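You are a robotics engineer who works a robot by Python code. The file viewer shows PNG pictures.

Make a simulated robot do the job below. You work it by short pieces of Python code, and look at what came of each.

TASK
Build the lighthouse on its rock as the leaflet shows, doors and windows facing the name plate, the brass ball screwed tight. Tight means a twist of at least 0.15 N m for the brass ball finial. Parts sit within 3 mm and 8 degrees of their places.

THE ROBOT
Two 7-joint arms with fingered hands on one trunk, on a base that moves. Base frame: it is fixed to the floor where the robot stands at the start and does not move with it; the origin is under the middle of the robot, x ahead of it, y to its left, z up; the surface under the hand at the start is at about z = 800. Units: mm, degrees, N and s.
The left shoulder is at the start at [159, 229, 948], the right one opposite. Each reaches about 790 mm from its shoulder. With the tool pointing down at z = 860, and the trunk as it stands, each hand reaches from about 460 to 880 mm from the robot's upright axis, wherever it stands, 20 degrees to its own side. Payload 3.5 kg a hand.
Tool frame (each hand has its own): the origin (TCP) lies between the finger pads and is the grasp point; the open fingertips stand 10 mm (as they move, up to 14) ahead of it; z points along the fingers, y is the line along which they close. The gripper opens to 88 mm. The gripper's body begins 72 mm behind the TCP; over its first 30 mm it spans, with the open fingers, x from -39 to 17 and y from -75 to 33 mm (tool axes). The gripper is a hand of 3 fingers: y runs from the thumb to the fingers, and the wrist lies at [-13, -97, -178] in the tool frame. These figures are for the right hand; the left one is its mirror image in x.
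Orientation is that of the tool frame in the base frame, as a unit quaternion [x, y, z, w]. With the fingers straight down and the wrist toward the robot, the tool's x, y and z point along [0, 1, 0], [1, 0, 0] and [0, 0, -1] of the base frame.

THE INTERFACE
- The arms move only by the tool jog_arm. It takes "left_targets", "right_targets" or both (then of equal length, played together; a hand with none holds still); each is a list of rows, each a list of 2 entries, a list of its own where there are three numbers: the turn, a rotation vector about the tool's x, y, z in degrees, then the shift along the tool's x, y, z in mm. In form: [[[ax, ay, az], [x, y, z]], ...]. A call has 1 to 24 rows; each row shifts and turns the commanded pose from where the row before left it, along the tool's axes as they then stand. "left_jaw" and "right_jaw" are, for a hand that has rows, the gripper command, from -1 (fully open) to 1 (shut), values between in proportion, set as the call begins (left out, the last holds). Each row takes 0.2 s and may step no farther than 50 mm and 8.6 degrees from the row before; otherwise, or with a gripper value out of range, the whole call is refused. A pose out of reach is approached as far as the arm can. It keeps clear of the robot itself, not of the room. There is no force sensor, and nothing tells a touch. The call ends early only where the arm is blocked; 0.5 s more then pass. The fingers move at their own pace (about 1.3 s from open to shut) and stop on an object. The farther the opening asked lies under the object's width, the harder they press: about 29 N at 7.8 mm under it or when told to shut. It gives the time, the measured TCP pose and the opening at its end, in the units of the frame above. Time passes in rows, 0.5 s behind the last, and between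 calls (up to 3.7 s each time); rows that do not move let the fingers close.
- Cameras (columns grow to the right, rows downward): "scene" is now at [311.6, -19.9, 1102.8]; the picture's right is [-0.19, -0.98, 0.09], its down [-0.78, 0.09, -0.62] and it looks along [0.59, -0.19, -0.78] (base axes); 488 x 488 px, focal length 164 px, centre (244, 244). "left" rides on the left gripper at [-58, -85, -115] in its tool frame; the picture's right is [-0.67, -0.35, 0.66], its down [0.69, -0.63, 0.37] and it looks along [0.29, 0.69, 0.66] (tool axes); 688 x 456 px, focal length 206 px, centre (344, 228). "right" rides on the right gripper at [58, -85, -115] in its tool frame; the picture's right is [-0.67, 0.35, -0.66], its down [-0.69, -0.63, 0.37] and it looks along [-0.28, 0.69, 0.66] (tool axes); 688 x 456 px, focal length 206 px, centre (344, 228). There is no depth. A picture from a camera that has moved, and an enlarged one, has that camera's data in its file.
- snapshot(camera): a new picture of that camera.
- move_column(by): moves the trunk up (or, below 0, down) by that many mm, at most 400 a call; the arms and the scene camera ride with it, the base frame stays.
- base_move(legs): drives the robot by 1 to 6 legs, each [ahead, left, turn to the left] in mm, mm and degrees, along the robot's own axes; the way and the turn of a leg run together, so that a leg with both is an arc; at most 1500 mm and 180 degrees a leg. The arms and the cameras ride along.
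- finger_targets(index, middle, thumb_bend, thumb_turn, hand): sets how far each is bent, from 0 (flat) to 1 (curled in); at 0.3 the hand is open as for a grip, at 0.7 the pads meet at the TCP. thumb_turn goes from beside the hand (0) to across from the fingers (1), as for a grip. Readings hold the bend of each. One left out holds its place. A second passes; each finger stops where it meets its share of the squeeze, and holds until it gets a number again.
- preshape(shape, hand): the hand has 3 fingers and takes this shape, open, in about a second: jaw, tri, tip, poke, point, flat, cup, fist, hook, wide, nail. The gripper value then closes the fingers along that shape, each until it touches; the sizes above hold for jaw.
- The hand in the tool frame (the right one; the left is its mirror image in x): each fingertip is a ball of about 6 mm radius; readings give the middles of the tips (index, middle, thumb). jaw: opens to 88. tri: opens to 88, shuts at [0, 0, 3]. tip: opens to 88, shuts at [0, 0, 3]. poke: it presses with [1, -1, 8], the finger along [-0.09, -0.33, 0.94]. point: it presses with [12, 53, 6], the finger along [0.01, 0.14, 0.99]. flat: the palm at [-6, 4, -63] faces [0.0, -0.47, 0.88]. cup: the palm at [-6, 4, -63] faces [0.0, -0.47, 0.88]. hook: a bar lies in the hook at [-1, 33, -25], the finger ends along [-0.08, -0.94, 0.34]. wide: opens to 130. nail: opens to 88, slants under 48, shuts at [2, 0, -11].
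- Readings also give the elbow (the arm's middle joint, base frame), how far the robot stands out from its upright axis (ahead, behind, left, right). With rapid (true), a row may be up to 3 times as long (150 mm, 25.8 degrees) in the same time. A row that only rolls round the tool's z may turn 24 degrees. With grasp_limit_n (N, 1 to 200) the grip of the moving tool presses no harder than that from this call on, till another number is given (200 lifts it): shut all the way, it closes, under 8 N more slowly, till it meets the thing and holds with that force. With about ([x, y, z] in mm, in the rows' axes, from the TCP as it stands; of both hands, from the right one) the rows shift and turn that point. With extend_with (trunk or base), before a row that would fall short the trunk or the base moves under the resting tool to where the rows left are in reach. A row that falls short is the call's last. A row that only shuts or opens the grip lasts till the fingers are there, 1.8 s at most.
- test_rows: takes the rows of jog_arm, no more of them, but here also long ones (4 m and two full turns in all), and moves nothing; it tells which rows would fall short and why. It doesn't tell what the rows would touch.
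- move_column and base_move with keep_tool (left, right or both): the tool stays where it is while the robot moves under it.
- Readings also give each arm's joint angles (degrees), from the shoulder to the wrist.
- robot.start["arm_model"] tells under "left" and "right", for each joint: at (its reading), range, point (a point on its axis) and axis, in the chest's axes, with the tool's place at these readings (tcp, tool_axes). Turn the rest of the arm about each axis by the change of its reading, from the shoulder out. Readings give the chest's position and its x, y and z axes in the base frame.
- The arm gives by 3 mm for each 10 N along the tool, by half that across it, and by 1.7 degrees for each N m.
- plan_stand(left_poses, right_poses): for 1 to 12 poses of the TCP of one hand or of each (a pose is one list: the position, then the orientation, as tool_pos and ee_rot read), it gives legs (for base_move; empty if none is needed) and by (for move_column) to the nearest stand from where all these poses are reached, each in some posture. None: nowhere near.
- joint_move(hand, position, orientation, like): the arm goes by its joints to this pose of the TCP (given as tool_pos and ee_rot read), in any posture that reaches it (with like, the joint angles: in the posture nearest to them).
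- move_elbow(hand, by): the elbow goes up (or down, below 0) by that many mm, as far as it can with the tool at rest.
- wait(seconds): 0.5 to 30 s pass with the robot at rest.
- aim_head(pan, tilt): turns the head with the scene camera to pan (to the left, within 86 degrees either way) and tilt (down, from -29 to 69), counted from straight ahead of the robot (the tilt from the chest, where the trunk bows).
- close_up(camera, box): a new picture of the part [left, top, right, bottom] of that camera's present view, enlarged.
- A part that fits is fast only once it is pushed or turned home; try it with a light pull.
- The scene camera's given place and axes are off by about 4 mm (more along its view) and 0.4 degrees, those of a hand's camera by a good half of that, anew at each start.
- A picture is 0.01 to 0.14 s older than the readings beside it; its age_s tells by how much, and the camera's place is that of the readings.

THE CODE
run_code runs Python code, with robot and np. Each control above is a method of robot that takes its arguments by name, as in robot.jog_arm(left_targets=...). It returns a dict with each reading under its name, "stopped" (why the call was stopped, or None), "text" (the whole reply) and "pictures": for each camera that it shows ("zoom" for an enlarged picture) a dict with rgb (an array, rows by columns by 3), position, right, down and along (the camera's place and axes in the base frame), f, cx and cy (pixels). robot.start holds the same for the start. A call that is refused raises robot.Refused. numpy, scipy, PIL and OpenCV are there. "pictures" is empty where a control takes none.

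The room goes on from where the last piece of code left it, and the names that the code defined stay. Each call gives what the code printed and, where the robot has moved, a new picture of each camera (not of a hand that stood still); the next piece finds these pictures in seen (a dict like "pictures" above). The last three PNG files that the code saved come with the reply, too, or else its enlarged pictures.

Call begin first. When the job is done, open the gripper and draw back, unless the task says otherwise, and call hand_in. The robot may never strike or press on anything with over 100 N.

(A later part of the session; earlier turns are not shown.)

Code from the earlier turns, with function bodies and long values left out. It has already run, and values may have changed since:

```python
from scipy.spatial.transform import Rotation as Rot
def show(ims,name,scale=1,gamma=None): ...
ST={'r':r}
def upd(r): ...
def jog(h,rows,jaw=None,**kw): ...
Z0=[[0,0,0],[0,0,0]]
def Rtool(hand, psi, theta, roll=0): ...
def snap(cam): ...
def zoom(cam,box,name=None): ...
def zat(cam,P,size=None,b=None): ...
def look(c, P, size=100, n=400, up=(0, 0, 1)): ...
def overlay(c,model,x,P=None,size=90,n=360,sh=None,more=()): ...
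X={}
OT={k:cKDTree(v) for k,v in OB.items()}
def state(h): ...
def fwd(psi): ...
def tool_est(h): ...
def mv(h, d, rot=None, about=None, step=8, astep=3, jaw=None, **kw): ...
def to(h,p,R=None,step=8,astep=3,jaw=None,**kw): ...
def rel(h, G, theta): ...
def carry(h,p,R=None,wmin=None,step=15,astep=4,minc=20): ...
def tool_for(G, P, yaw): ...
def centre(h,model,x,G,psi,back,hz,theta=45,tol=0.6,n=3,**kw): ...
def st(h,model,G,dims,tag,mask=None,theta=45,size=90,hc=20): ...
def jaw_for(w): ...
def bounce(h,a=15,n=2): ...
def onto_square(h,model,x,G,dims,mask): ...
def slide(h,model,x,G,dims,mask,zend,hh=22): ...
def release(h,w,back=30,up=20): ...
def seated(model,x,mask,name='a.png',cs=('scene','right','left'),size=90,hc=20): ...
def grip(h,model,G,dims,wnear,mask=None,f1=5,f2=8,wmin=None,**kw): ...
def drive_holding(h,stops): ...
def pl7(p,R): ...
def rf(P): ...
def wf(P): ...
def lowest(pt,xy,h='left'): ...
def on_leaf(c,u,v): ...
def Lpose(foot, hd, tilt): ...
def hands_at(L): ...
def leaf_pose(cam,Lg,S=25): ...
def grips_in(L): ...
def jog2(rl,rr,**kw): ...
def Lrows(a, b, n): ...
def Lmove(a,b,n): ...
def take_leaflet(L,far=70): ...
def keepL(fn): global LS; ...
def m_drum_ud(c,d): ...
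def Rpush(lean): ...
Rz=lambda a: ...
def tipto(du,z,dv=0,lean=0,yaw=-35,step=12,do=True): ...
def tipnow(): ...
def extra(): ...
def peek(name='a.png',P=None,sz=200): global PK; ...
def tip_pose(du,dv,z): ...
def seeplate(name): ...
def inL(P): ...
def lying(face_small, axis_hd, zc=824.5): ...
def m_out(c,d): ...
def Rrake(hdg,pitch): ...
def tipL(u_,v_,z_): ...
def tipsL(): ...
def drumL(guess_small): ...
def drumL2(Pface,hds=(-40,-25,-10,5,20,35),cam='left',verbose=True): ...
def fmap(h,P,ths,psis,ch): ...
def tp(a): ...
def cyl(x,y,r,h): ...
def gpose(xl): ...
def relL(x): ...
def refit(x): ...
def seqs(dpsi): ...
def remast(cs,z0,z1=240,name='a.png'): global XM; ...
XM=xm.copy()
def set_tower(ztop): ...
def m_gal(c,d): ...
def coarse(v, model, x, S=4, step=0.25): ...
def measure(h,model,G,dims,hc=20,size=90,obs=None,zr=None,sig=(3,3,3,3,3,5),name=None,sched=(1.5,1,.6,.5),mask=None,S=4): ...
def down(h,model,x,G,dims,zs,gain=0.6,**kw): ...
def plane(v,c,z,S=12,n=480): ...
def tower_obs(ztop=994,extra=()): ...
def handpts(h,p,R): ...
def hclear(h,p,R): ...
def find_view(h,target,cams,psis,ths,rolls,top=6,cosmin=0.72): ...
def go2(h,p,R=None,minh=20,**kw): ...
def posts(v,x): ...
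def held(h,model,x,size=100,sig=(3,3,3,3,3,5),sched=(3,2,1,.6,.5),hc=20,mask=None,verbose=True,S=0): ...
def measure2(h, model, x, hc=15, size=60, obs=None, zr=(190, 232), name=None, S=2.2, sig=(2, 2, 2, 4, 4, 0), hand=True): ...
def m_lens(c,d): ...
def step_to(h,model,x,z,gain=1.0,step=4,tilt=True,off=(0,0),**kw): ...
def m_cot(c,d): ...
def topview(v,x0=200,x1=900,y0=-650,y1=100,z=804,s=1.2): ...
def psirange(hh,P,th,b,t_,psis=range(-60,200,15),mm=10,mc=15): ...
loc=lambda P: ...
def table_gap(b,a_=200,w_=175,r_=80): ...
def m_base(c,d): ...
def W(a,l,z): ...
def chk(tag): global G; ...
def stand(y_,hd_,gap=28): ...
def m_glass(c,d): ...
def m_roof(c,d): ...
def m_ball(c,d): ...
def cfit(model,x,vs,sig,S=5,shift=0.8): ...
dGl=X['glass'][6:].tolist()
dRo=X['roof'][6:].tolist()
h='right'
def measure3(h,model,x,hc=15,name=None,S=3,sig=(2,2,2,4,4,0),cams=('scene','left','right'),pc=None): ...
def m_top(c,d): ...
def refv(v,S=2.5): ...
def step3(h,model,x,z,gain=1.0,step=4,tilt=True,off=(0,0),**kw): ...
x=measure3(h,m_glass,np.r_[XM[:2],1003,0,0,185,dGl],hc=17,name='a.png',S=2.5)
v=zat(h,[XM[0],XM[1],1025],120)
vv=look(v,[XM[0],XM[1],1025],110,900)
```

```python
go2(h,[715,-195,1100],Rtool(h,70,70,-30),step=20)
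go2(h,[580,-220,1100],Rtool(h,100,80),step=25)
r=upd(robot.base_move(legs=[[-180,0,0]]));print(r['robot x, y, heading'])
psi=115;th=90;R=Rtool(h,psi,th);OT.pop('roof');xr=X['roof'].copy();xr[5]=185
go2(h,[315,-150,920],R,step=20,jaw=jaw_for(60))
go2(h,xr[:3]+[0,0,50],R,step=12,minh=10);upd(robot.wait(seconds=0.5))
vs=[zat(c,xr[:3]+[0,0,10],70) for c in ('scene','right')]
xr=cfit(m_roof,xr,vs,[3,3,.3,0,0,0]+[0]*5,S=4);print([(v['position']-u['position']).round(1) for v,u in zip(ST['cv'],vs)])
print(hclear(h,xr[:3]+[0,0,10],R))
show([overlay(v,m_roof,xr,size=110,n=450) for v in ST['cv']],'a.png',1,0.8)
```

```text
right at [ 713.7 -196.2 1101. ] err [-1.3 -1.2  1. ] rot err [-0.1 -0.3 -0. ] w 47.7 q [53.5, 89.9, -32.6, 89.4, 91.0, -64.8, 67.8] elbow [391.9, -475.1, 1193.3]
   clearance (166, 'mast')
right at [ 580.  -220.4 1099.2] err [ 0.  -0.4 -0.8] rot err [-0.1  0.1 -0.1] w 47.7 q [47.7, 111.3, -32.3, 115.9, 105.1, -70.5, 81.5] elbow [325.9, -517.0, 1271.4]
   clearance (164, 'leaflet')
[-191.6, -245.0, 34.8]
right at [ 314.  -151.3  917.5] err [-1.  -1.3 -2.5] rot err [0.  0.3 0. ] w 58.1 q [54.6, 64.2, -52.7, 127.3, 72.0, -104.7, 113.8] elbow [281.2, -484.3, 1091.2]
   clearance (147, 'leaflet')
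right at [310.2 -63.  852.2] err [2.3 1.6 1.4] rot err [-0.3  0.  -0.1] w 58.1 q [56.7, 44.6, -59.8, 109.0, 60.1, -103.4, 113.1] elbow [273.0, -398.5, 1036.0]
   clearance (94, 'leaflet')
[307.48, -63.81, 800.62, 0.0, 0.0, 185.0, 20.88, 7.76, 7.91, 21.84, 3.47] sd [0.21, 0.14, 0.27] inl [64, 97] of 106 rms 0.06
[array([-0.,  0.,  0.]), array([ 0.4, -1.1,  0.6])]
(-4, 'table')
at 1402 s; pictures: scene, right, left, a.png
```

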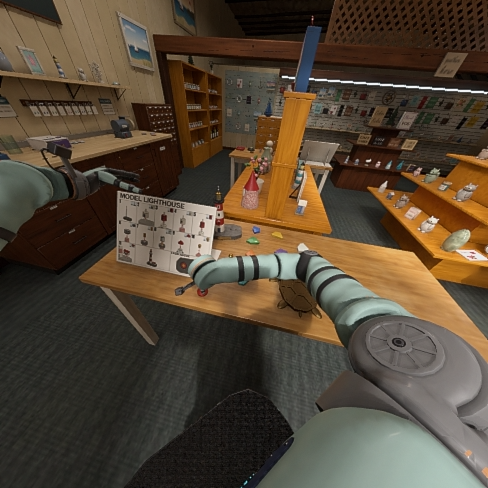

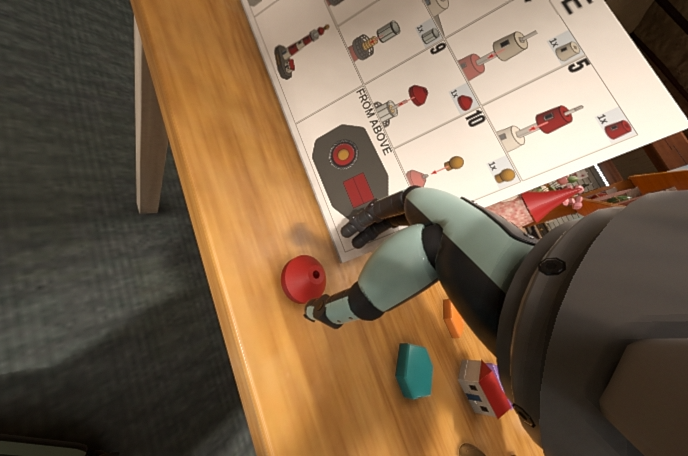

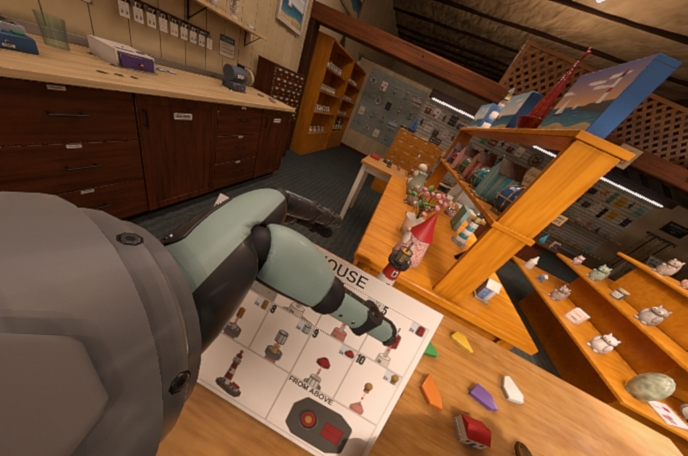

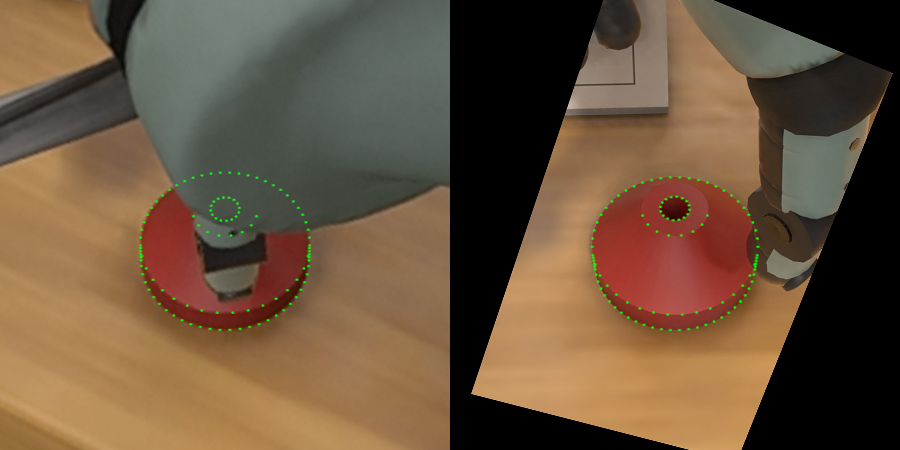

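```python
z=zoom('right',[370,70,530,200]);show([np.rot90(z['rgb'],1).copy()],'b.png',1.3)
g=xr[:3]+[0,0,14]+1.5*fwd(psi)
to(h,g,R,step=6,jaw=jaw_for(54))
x,G,v=held(h,m_roof,xr,sig=(2,2,1,0,0,0),size=80,hc=10);print('rel',rel(h,G,th))
x,G=centre(h,m_roof,x,G,psi,1.5,11,theta=th,size=80,hc=10,tol=0.5)
v=zat(h,x[:3]+[0,0,10],100);print(ST['r']['right_fingertips'],ST['r']['right_tool_pos'])
show([overlay(v,m_roof,x,x[:3]+[0,0,8],100,600),look(zat('scene',x[:3],100),x[:3]+[0,0,8],100,600)],'a.png',1,0.7)
```

```text
right at [306.2 -63.3 813. ] err [-0.6 -0.8 -1.6] [-0.1 -0.1 -0.1] w 53.4 q [53.5, 42.7, -62.0, 105.8, 53.4, -98.4, 111.7] (63, 'table')
[307.34, -64.14, 798.57, 0.0, 0.0, 185.0, 20.88, 7.76, 7.91, 21.84, 3.47] sd [0.14, 0.04, 0.15] inl [108] of 126 rms 0.07
rel [-1.   1.2 14.2]
rel [-2.1 -0.3 10.3]
rel [-1.6 -0.4  9.7]
rel [-1.7  0.7 11.4]
[[5.1, 31.2, 3.9], [-9.9, 33.3, 3.3], [0.1, -31.9, 2.0]] [306.1, -63.1, 811.7]
at 1406 s; pictures: scene, right, b.png, a.png
```

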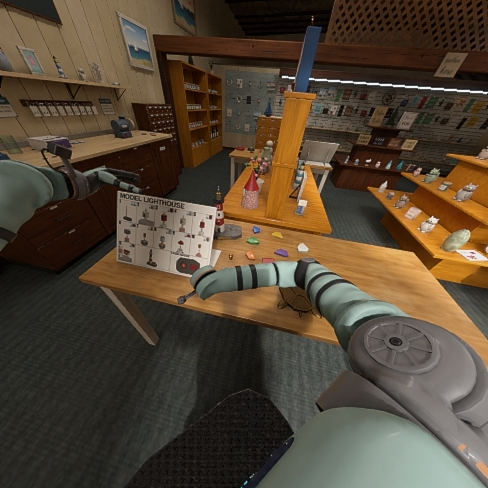

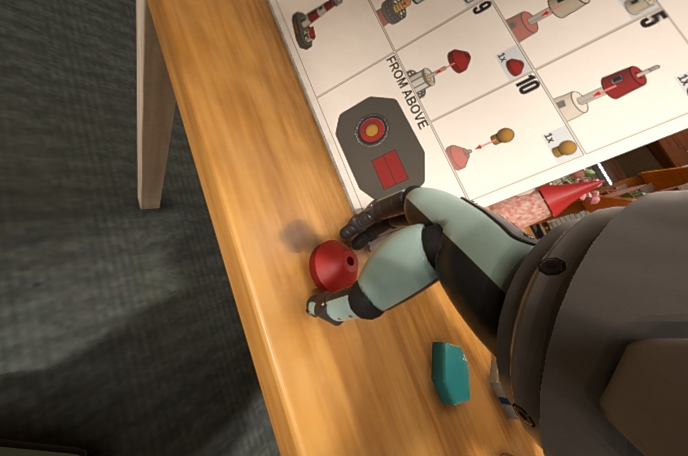

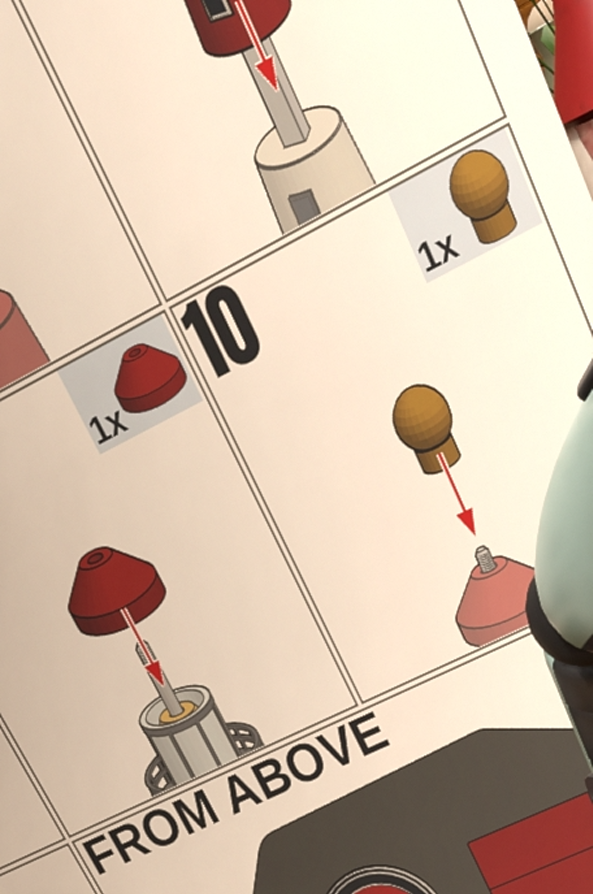

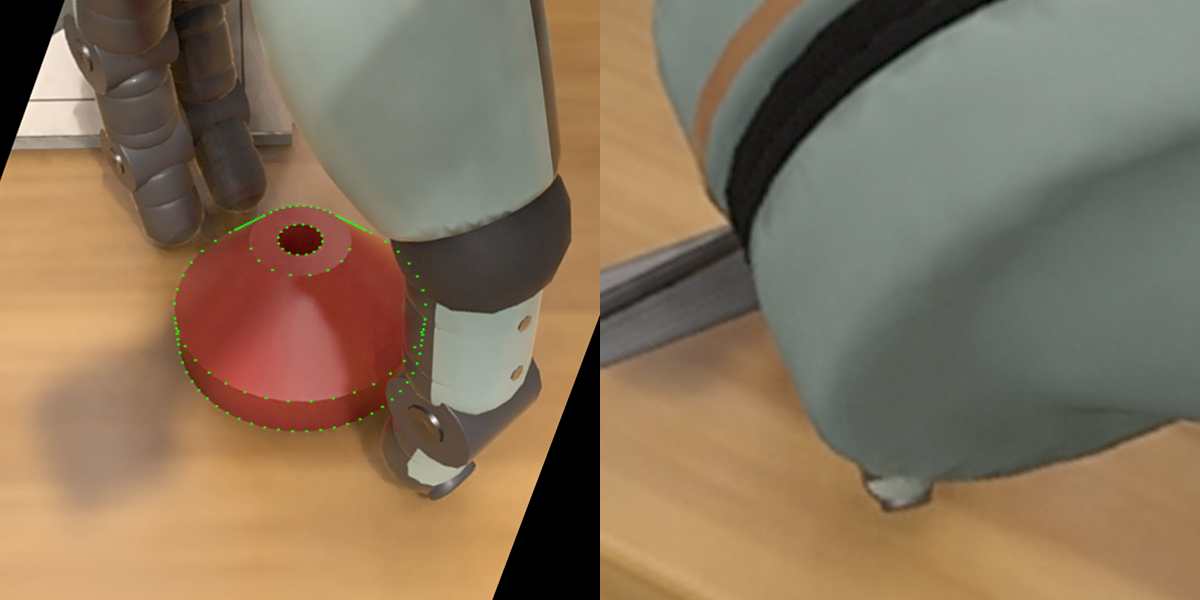

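```python
kw=dict(theta=th,size=80,hc=10)
mv(h,[0,0,-0.9],step=1);G=st(h,m_roof,G,dRo,'low',**kw)
jog(h,[Z0],jaw=1,grasp_limit_n=3);jog(h,[Z0]*2);G=st(h,m_roof,G,dRo,'closed',**kw)
i1=overlay(ST['gv'][0],m_roof,ST['gv'][1],size=90,n=450);show([i1],'a.png',1,0.7)
assert ST['r']['right_gripper_width']>30
jog(h,[Z0]*2,jaw=1,grasp_limit_n=5);mv(h,[0,-2,5],step=2);G=st(h,m_roof,G,dRo,'lifted',**kw);G0=G
upd(robot.wait(seconds=3));bounce(h,6,1);G=st(h,m_roof,G,dRo,'tested',**kw)
show([i1,overlay(ST['gv'][0],m_roof,ST['gv'][1],size=90,n=450)],'a.png',1,0.7)
```

```text
low t 1406.0 w 53.4 rel [-0.8  0.2 11.2] z 798.2 tilt [ 0.1 -0.1] yaw -174.9 inl [110] [[5.1, 31.2, 3.9], [-9.9, 33.3, 3.3], [0.1, -31.9, 2.0]]
closed t 1408.1 w 36.3 rel [-0.5 -0.8 10.7] z 798.9 tilt [ 0.7 -1.3] yaw -174.9 inl [102] [[5.1, 24.1, 3.1], [-10.0, 22.9, 2.9], [0.5, -25.2, 2.7]]
lifted t 1410.0 w 32.4 rel [ 0.9 -1.7 13.1] z 802.9 tilt [-0.5 -3. ] yaw -174.9 inl [56] [[4.7, 21.8, 3.9], [-9.1, 21.1, 2.6], [0.4, -23.6, 1.8]]
tested t 1414.5 w 26.8 rel [ 1.4 -1.9 17.9] z 798.5 tilt [0.  0.2] yaw -174.9 inl [105] [[4.8, 18.4, 3.7], [-9.5, 18.5, 3.2], [0.3, -20.1, 2.1]]
at 1414 s; pictures: scene, right, a.png
```

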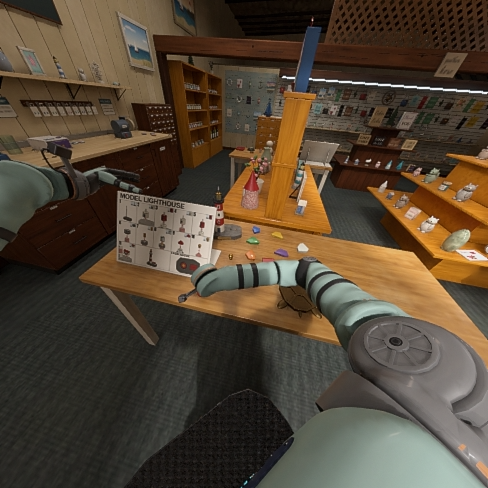

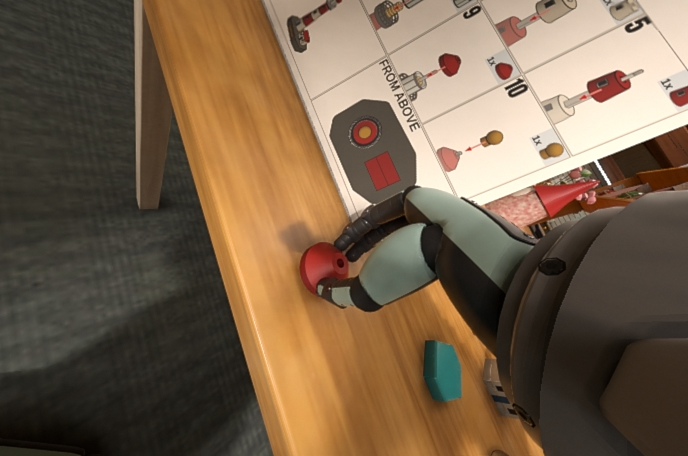

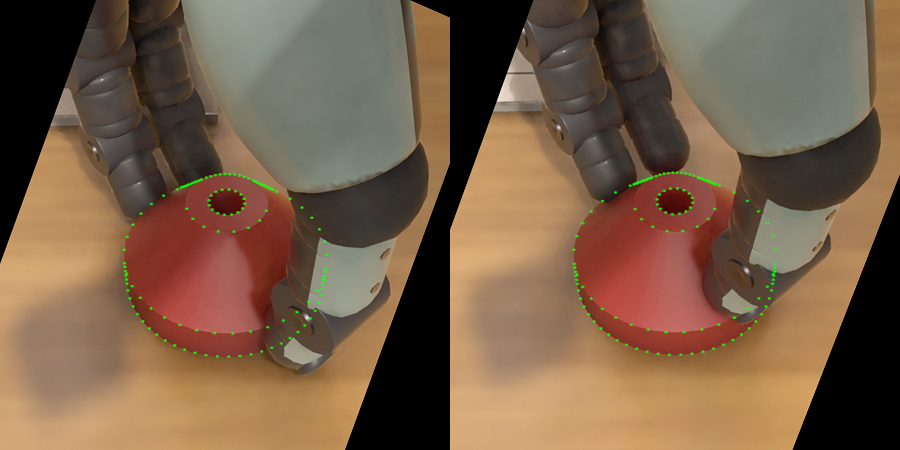

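```python
jog(h,[Z0],jaw=jaw_for(52))
x,G,v=held(h,m_roof,ST['gv'][1],sig=(2,2,1,0,0,0),size=80,hc=10);print('rel',rel(h,G,th))
x,G=centre(h,m_roof,x,G,psi,1.5,11.5,theta=th,size=80,hc=10,tol=0.5)
for i in range(5):
    mv(h,[0,0,-1],step=1);jog(h,[Z0]);G=st(h,m_roof,G,dRo,f'down{i}',**kw)
show([overlay(ST['gv'][0],m_roof,ST['gv'][1],size=90,n=600)],'a.png',1,0.7)
```

```text
[305.64, -65.21, 799.68, 0.0, 0.22, -174.93, 20.88, 7.76, 7.91, 21.84, 3.47] sd [0.13, 0.04, 0.15] inl [118] of 126 rms 0.08
rel [ 1.4 -1.7 16.4]
rel [-1.4  0.4 11.9]
down0 t 1417.7 w 48.9 rel [-1.7  0.7 11.1] z 798.9 tilt [ 0.1 -0.2] yaw -174.9 inl [111] [[4.7, 31.9, 3.1], [-9.6, 31.1, 3.1], [1.0, -31.2, 1.6]]
down1 t 1418.8 w 48.9 rel [-1.1  0.8  9.7] z 797.9 tilt [ 0.1 -0.1] yaw -174.9 inl [109] [[4.7, 31.9, 3.1], [-9.6, 31.1, 3.1], [1.0, -31.2, 1.6]]
down2 t 1419.8 w 49.2 rel [-1.7  1.7  9.8] z 797.9 tilt [ 0.1 -0.2] yaw -175.0 inl [108] [[4.7, 31.9, 3.1], [-8.8, 31.8, 3.7], [1.0, -31.2, 1.6]]
down3 t 1420.8 w 49.0 rel [-2.2  1.5  9.4] z 798.2 tilt [ 0.2 -0.1] yaw -174.8 inl [109] [[4.7, 31.9, 3.1], [-9.5, 30.8, 2.4], [1.0, -31.2, 1.6]]
down4 t 1421.8 w 51.1 rel [-2.2  0.5  9.3] z 798.6 tilt [-0.  -0.3] yaw -175.0 inl [104] [[4.7, 31.9, 3.1], [-9.0, 31.4, 2.6], [0.3, -32.3, 2.5]]
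at 1422 s; pictures: scene, right, a.png
```

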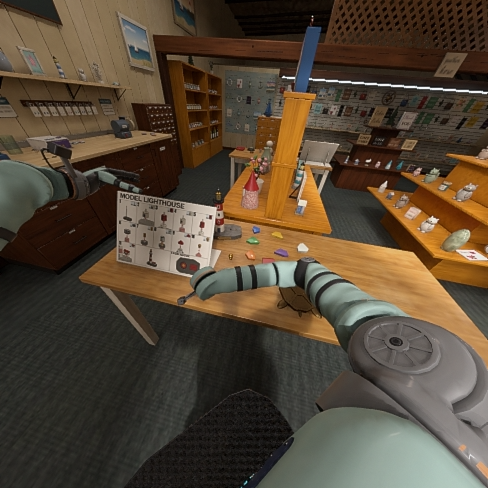

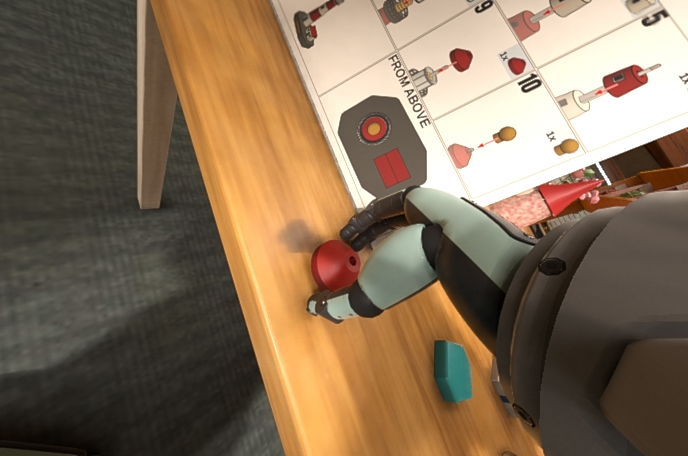

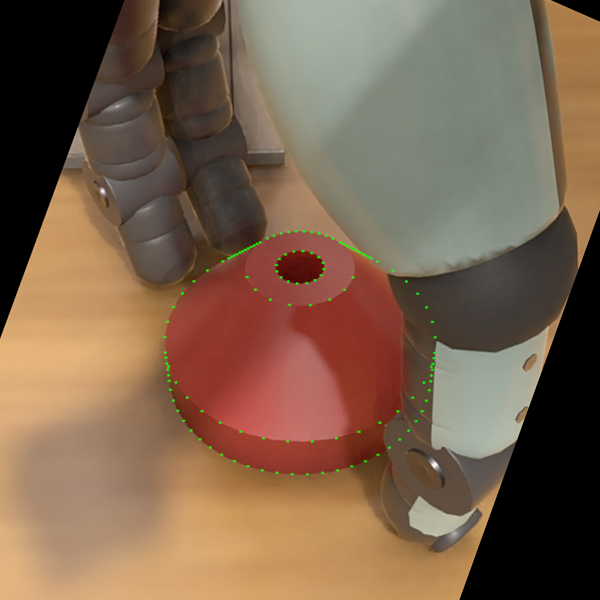

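```python
p,Rt=tool_est(h)
mv(h,[0,0,0.3],rot=-fwd(psi)*1.0,about=p,step=1)
print('thumb minus finger height',(tool_est(h)[1]@np.array([0,-52,0]))[2])
jog(h,[Z0],jaw=1,grasp_limit_n=5);jog(h,[Z0]*3);G=st(h,m_roof,G,dRo,'closed',**kw)
i1=overlay(ST['gv'][0],m_roof,ST['gv'][1],size=90,n=450)
if ST['r']['right_gripper_width']<40:
    mv(h,[0,0,6.5],step=1.5);G=st(h,m_roof,G,dRo,'lifted',**kw);G0=G
    upd(robot.wait(seconds=3));G=st(h,m_roof,G,dRo,'waited',**kw)
show([i1,overlay(ST['gv'][0],m_roof,ST['gv'][1],size=90,n=450)],'a.png',1,0.7)
```

```text
thumb minus finger height -0.8427382996217545
closed t 1424.3 w 31.7 rel [-2.3 -0.5 11.8] z 797.5 tilt [-0.5 -1.4] yaw -174.7 inl [52] [[5.0, 14.4, 3.9], [-9.1, 16.7, 2.1], [0.0, -32.0, 2.0]]
lifted t 1425.7 w 31.4 rel [-4.8 -0.1 14.1] z 798.3 tilt [-1.7 -2.3] yaw -174.7 inl [46] [[5.0, 14.4, 3.9], [-9.1, 16.7, 2.1], [-0.6, -34.1, 2.2]]
waited t 1428.7 w 31.4 rel [-3.6 -8.9  9.6] z 802.5 tilt [-0.2  0.2] yaw -174.7 inl [93] [[5.0, 14.4, 3.9], [-9.1, 16.7, 2.1], [-0.6, -34.1, 2.2]]
at 1429 s; pictures: scene, right, a.png
```

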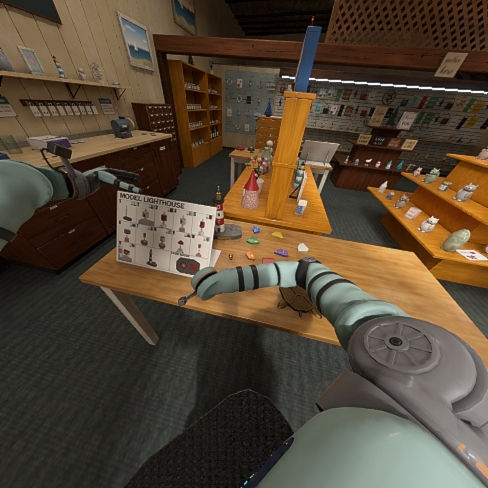

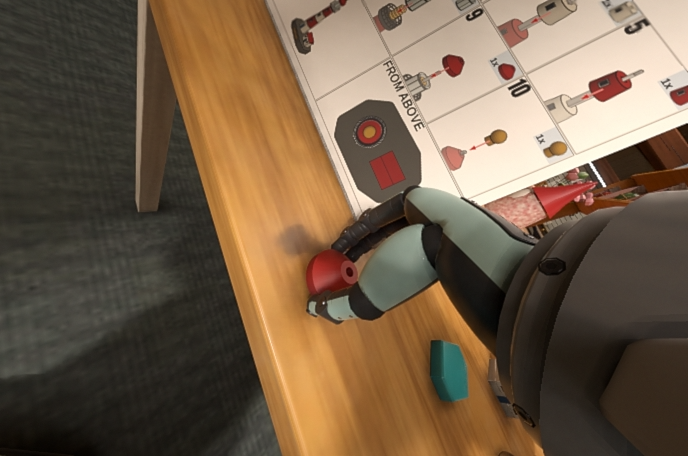

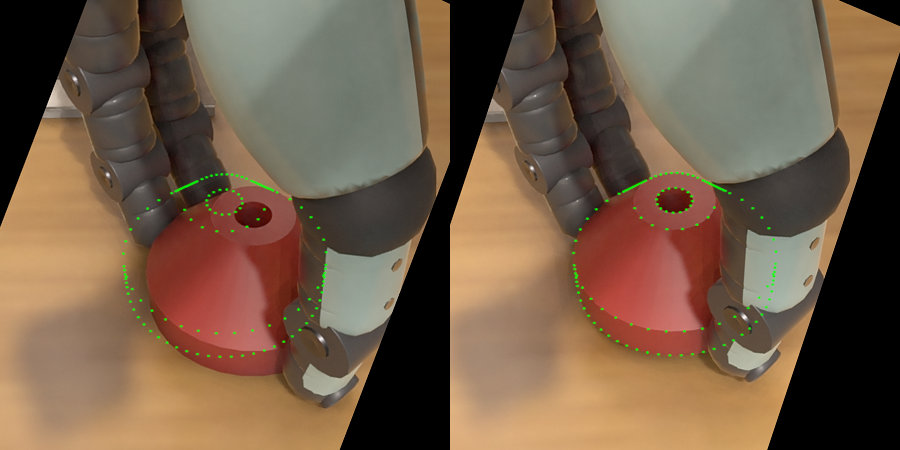

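```python
G=st(h,m_roof,G,dRo,'again',**kw)
mv(h,[0,-6,3],step=2);G=st(h,m_roof,G,dRo,'up',**kw)
bounce(h,6,2);G=st(h,m_roof,G,dRo,'shaken',**kw)
upd(robot.wait(seconds=6));G=st(h,m_roof,G,dRo,'waited',**kw)
show([overlay(ST['gv'][0],m_roof,ST['gv'][1],size=90,n=550)],'a.png',1,0.7)
```

```text
again t 1428.7 w 31.4 rel [-3.5 -9.1  9.4] z 802.6 tilt [-0.3  0.4] yaw -174.7 inl [93] [[5.0, 14.4, 3.9], [-9.1, 16.7, 2.1], [-0.6, -34.1, 2.2]]
up t 1429.9 w 31.9 rel [-3.6 -8.9  9.6] z 804.5 tilt [0.  0.3] yaw -174.6 inl [88] [[5.9, 15.3, 3.8], [-9.1, 16.7, 2.1], [-0.7, -32.7, 2.8]]
shaken t 1431.9 w 31.9 rel [-3.1 -9.1  9.6] z 805.9 tilt [0.2 0.2] yaw -174.7 inl [91] [[5.9, 15.3, 3.8], [-9.1, 16.7, 2.1], [-0.1, -32.8, 2.7]]
waited t 1437.9 w 31.9 rel [-3.3 -9.   9.6] z 805.8 tilt [0.1 0.3] yaw -174.7 inl [91] [[5.9, 15.3, 3.8], [-9.1, 16.7, 2.1], [-0.1, -32.8, 2.7]]
at 1438 s; pictures: scene, right, a.png
```

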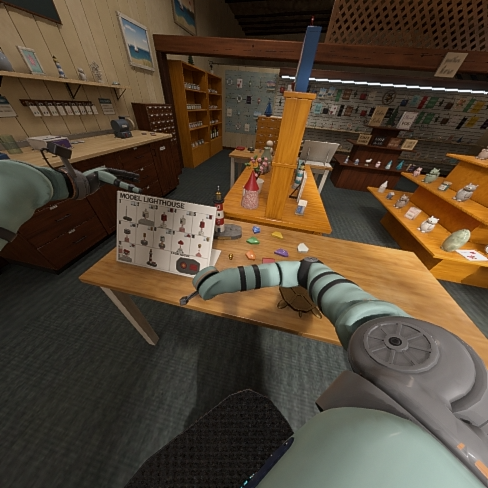

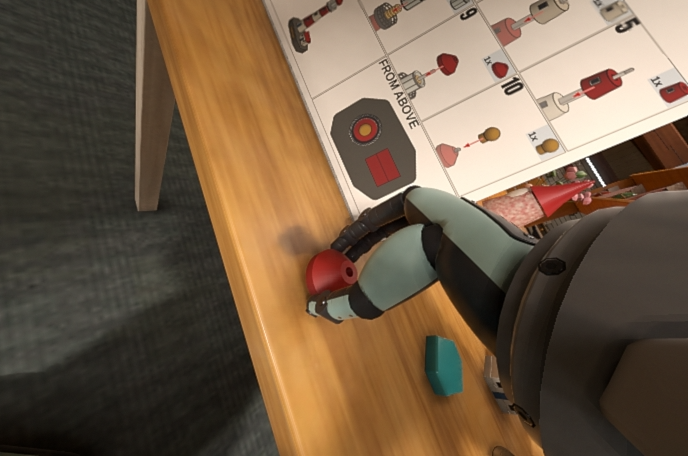

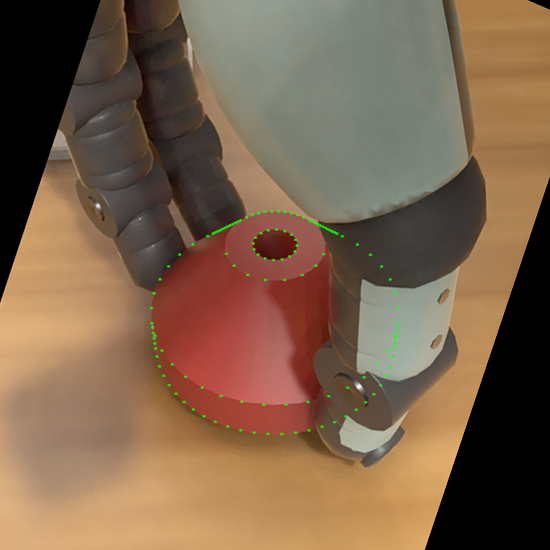

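```python
def ck(tag,lim=10.3):
    global G
    G=st(h,m_roof,G,dRo,tag,**kw)
    if rel(h,G,th)[2]>lim or ST['r']['right_gripper_width']<29: raise RuntimeError('slipping')
yw=ST['gv'][1][5]
carry(h,*tool_for(G,[312,-150,822],yw),step=12,minc=15);ck('a')
carry(h,*tool_for(G,[400,-208,823],yw-5),step=15,minc=15);ck('b')
carry(h,*tool_for(G,[590,-208,823],yw-10),step=18,minc=15);ck('c')
r=upd(robot.base_move(legs=[[182,0,0]],keep_tool='right'));print(r['stopped'],r['robot x, y, heading'],table_gap(np.array(r['robot x, y, heading'])),state(h));ck('driven')
show([overlay(ST['gv'][0],m_roof,ST['gv'][1],size=90,n=450)],'a.png',1,0.7)
```

```text
right at [ 317.4 -143.6  830. ] err [-1.2 -0.3 -1.7] [-0.3  0.2  0. ] w 31.9 q [47.5, 58.0, -59.5, 119.2, 53.1, -94.2, 110.5] (81, 'table')
a t 1439.8 w 31.9 rel [-3.5 -8.9  9.7] z 819.9 tilt [-0.3  0.2] yaw -174.6 inl [92] [[5.9, 15.3, 3.8], [-9.1, 16.7, 2.1], [-0.1, -32.8, 2.7]]
right at [ 407.9 -202.6  835.9] err [ 0.9 -0.9  3. ] [-0.2 -0.2 -0.1] w 29.4 q [46.2, 68.8, -56.4, 110.2, 53.9, -77.3, 99.2] (75, 'gems')
b t 1442.4 w 29.4 rel [-8.3 -9.2  9.9] z 824.9 tilt [ 1.3 -0.3] yaw -179.8 inl [78] [[4.9, 11.5, 4.3], [-9.1, 16.7, 2.1], [-1.1, -32.3, 1.7]]
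right at [ 596.3 -195.3  831.9] err [-0.3  2.1 -0.9] [ 0.3 -0.2  0.1] w 28.7 q [61.5, 51.2, -55.4, 53.2, 65.4, -56.7, 58.0] (49, 'leaflet')
c t 1445.1 w 28.7 rel [-8.  -9.5  9.9] z 821.4 tilt [0.2 0.3] yaw 175.4 inl [78] [[4.9, 11.5, 4.3], [-9.1, 15.4, 3.4], [0.2, -32.0, 1.8]]
Traceback (most recent call last):
  File "code212", line 8, in <module>
    carry(h,*tool_for(G,[590,-208,823],yw-10),step=18,minc=15);ck('c')
                                                               ~~^^^^^
  File "code212", line 4, in ck
    if rel(h,G,th)[2]>lim or ST['r']['right_gripper_width']<29: raise RuntimeError('slipping')
                                                                ^^^^^^^^^^^^^^^^^^^^^^^^^^^^^^
RuntimeError: slipping
at 1445 s; pictures: scene, right, 3202_zoom.png, 3209_zoom.png, 3216_zoom.png
```

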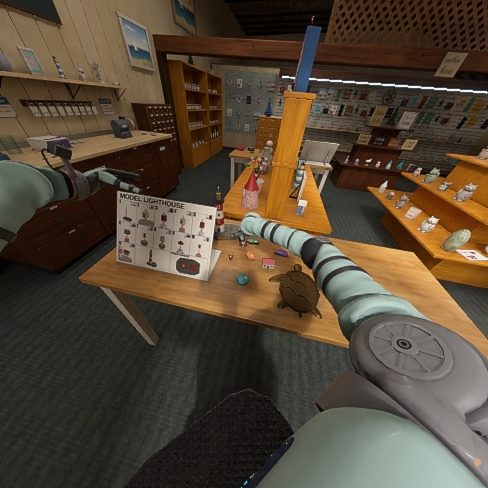

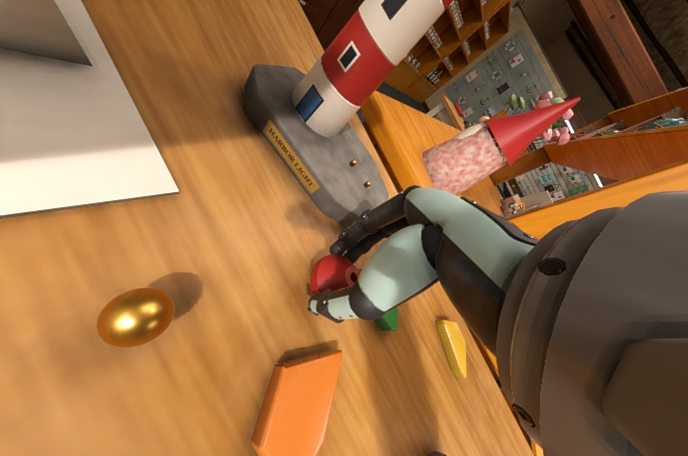

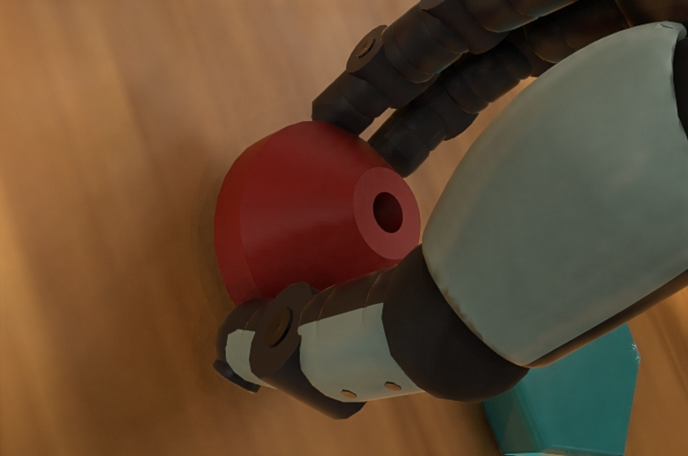

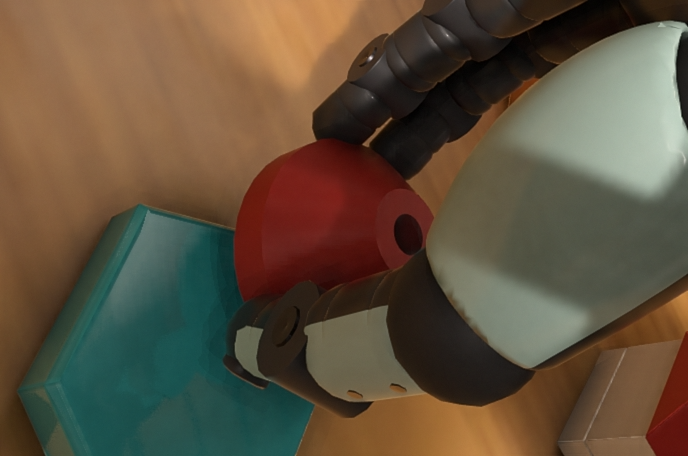

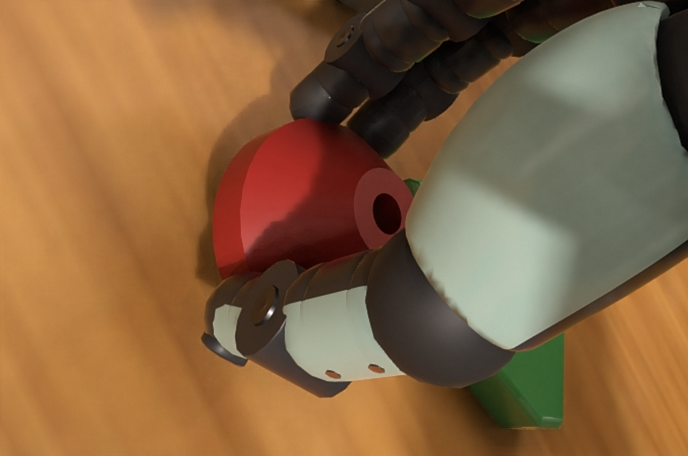

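```python
x=ST['gv'][1]
mv(h,[-5,8,803-x[2]],step=7);G=st(h,m_roof,G,dRo,'low',**kw);x=ST['gv'][1]
mv(h,[0,0,799.8-x[2]],step=2);G=st(h,m_roof,G,dRo,'down',**kw);x=ST['gv'][1]
jog(h,[Z0],jaw=jaw_for(66));mv(h,[0,0,35],step=6)
r=upd(robot.base_move(legs=[[182,0,0]],keep_tool='right'));print(r['stopped'],r['robot x, y, heading'],table_gap(np.array(r['robot x, y, heading'])),state(h));upd(robot.wait(seconds=0.5))
vs=[zat(c,x[:3]+[0,0,10],80) for c in ('scene','right')]
xr=cfit(m_roof,np.r_[x[:2],800.8,0,0,185,dRo],vs,[3,3,.3,0,0,0]+[0]*5,S=5);print([(v['position']-u['position']).round(1) for v,u in zip(ST['cv'],vs)])
show([overlay(v,m_roof,xr,size=130,n=450) for v in ST['cv']],'a.png',1,0.8)
```

```text
low t 1446.7 w 28.8 rel [-8.  -9.5 10.2] z 801.8 tilt [ 1.  -0.1] yaw 175.4 inl [76] [[4.9, 11.5, 4.3], [-9.1, 15.4, 3.4], [-0.3, -32.3, 2.7]]
down t 1447.2 w 28.8 rel [-8.  -9.5 10.2] z 799.7 tilt [1. 0.] yaw 175.4 inl [76] [[4.9, 11.5, 4.3], [-9.1, 15.4, 3.4], [-0.3, -32.3, 2.7]]
None [-40.4, -137.3, 34.8] 29 (36, 'leaflet')
[585.29, -200.67, 800.5, 0.0, 0.0, 185.0, 20.88, 7.76, 7.91, 21.84, 3.47] sd [0.26, 0.13, 0.26] inl [72, 83] of 106 rms 0.07
[array([ 0., -0.,  0.]), array([0.2, 0.4, 1.6])]
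at 1456 s; pictures: scene, right, left, a.png
```

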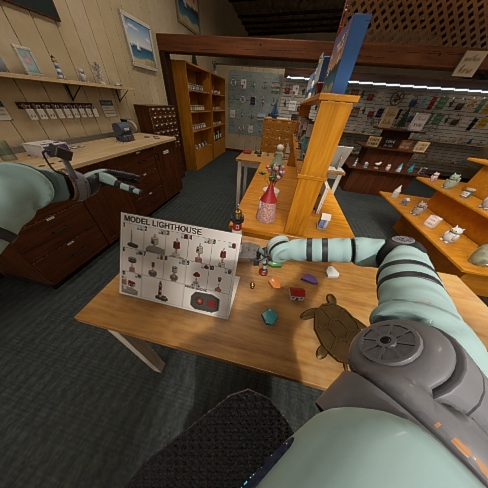

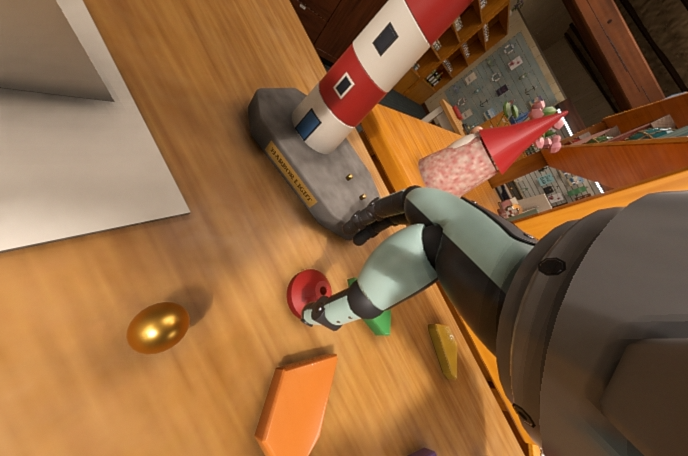

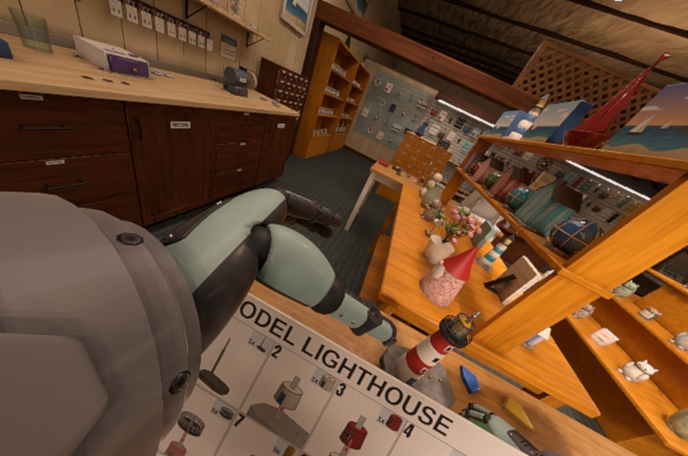

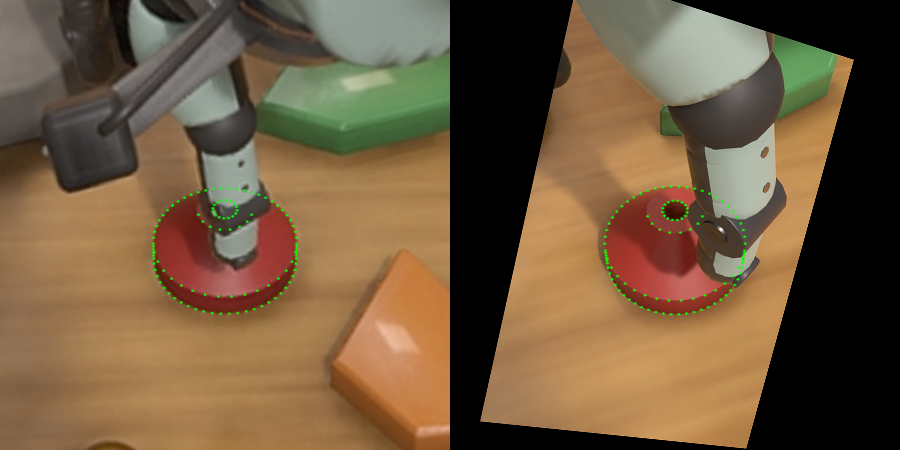

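```python
psi=105;th=90;R=Rot.from_rotvec(-np.radians(0.7)*fwd(psi)).as_matrix()@Rtool(h,psi,th)
g=xr[:3]+[0,0,13]+1.0*fwd(psi)
to(h,g+[0,0,22],R,step=6,jaw=jaw_for(54));to(h,g,R,step=5)
x,G,v=held(h,m_roof,xr,sig=(2,2,1,0,0,0),size=80,hc=10);print('rel',rel(h,G,th))
x,G=centre(h,m_roof,x,G,psi,1.0,10.5,theta=th,size=80,hc=10,tol=0.4,n=5)
print(ST['r']['right_fingertips'],state(h))
show([overlay(zat(h,x[:3]+[0,0,10],100),m_roof,x,x[:3]+[0,0,8],100,500)],'a.png',1,0.7)
```

```text
right at [ 587.  -198.6  835.3] err [ 2.   1.1 -0.2] [-0.  -0.2 -0. ] w 53.4 q [37.2, 83.3, -54.0, 110.7, 52.8, -62.4, 95.6] (51, 'leaflet')
right at [ 584.2 -200.1  813.4] err [-0.8 -0.4 -0.1] [ 0.  -0.1  0. ] w 53.4 q [35.3, 80.9, -54.4, 108.9, 48.9, -61.2, 96.5] (52, 'gems')
[585.25, -200.07, 798.55, 0.0, 0.0, 185.0, 20.88, 7.76, 7.91, 21.84, 3.47] sd [0.16, 0.05, 0.17] inl [98] of 126 rms 0.07
rel [-1.2  1.2 14.1]
rel [-0.6 -0.3 10.3]
[[4.6, 32.5, 2.5], [-9.4, 33.4, 2.3], [0.2, -32.9, 2.9]] (49, 'gems')
at 1460 s; pictures: scene, right, a.png
```

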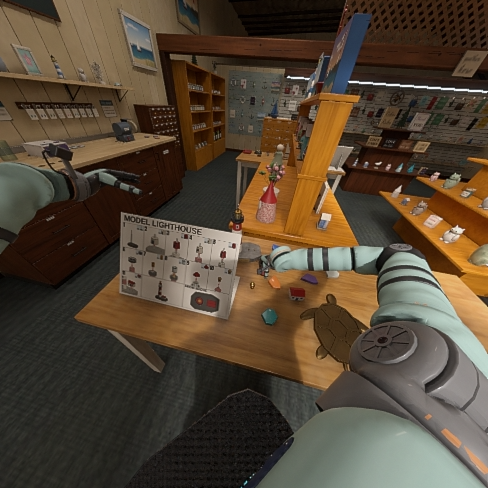

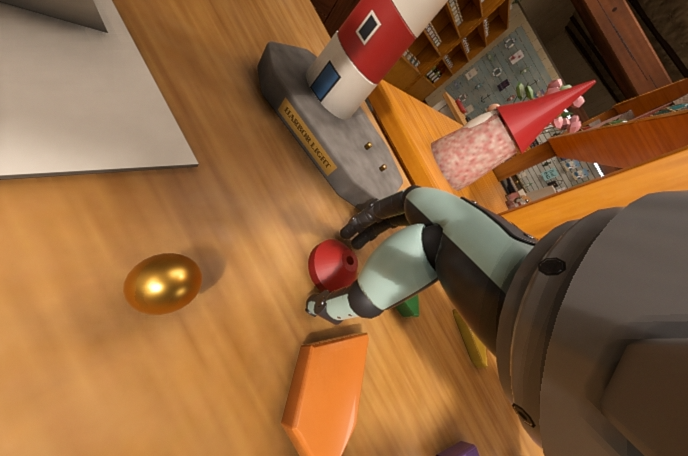

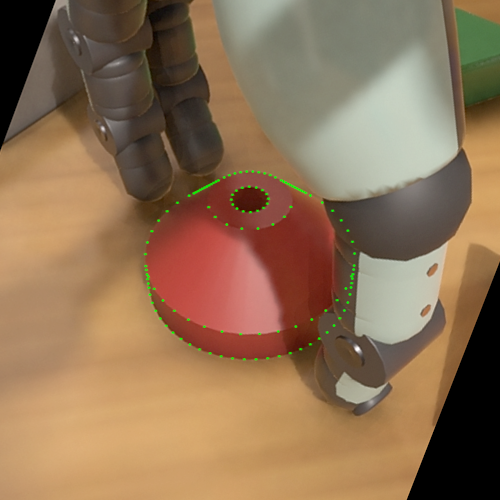

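```python
jog(h,[Z0],jaw=1,grasp_limit_n=3);G=st(h,m_roof,G,dRo,'closed',**kw)
mv(h,[0,0,-3],step=1.5);G=st(h,m_roof,G,dRo,'pressed',**kw)
i1=overlay(ST['gv'][0],m_roof,ST['gv'][1],size=90,n=450)
mv(h,[0,0,8],step=2);G=st(h,m_roof,G,dRo,'lifted',**kw)
bounce(h,6,2);G=st(h,m_roof,G,dRo,'shaken',**kw)
show([i1,overlay(ST['gv'][0],m_roof,ST['gv'][1],size=90,n=450)],'a.png',1,0.7)
```

```text
closed t 1460.8 w 35.7 rel [-1.6 -2.1 10.3] z 799.0 tilt [-0.3 -0.4] yaw -175.0 inl [93] [[4.8, 23.0, 4.0], [-10.1, 24.0, 2.6], [0.3, -25.8, 3.0]]
pressed t 1461.9 w 37.0 rel [-2.1 -2.2  9.4] z 799.3 tilt [-0.1 -0.1] yaw -174.9 inl [86] [[4.9, 22.2, 3.6], [-9.1, 23.1, 2.7], [-1.0, -26.1, 1.8]]
lifted t 1463.0 w 35.7 rel [-1.3 -2.3  9.9] z 804.7 tilt [1.2 0. ] yaw -175.1 inl [87] [[4.9, 22.2, 3.6], [-9.1, 23.1, 2.7], [1.2, -25.7, 3.3]]
shaken t 1464.9 w 34.4 rel [-1.7 -2.1 10.2] z 803.6 tilt [ 0.4 -0.4] yaw -174.9 inl [90] [[4.9, 22.2, 3.6], [-9.1, 23.1, 2.7], [0.5, -25.4, 2.6]]
at 1465 s; pictures: scene, right, a.png
```

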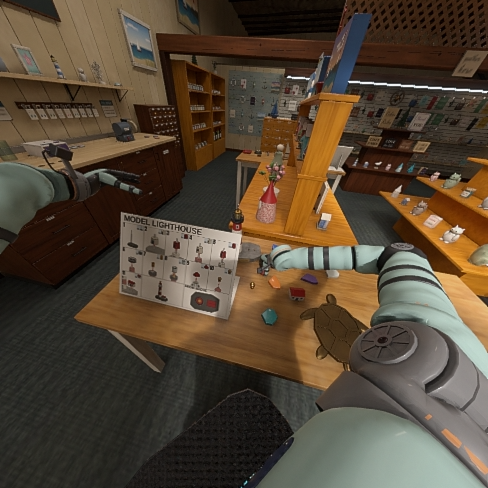

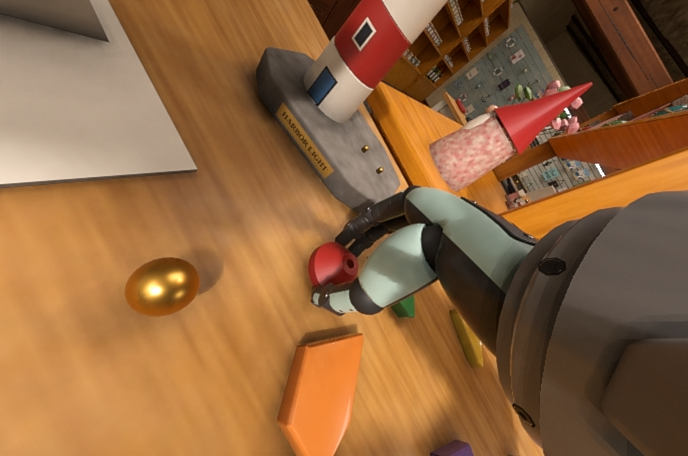

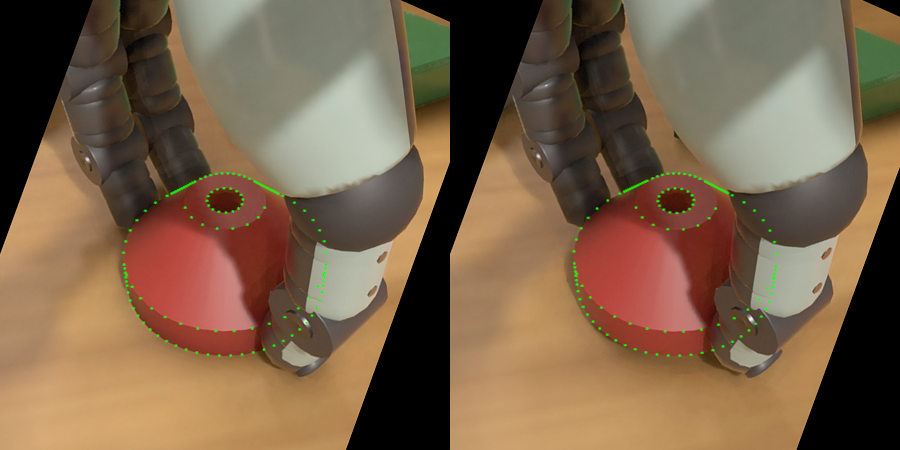

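```python
b=snap('right');s=snap('scene')
show([topview(b,470,690,-330,-150,z=812,s=4),topview(zoom('scene',[245,255,305,305]),470,690,-330,-150,z=812,s=4)],'a.png')
```

```text
at 1465 s; pictures: a.png
```

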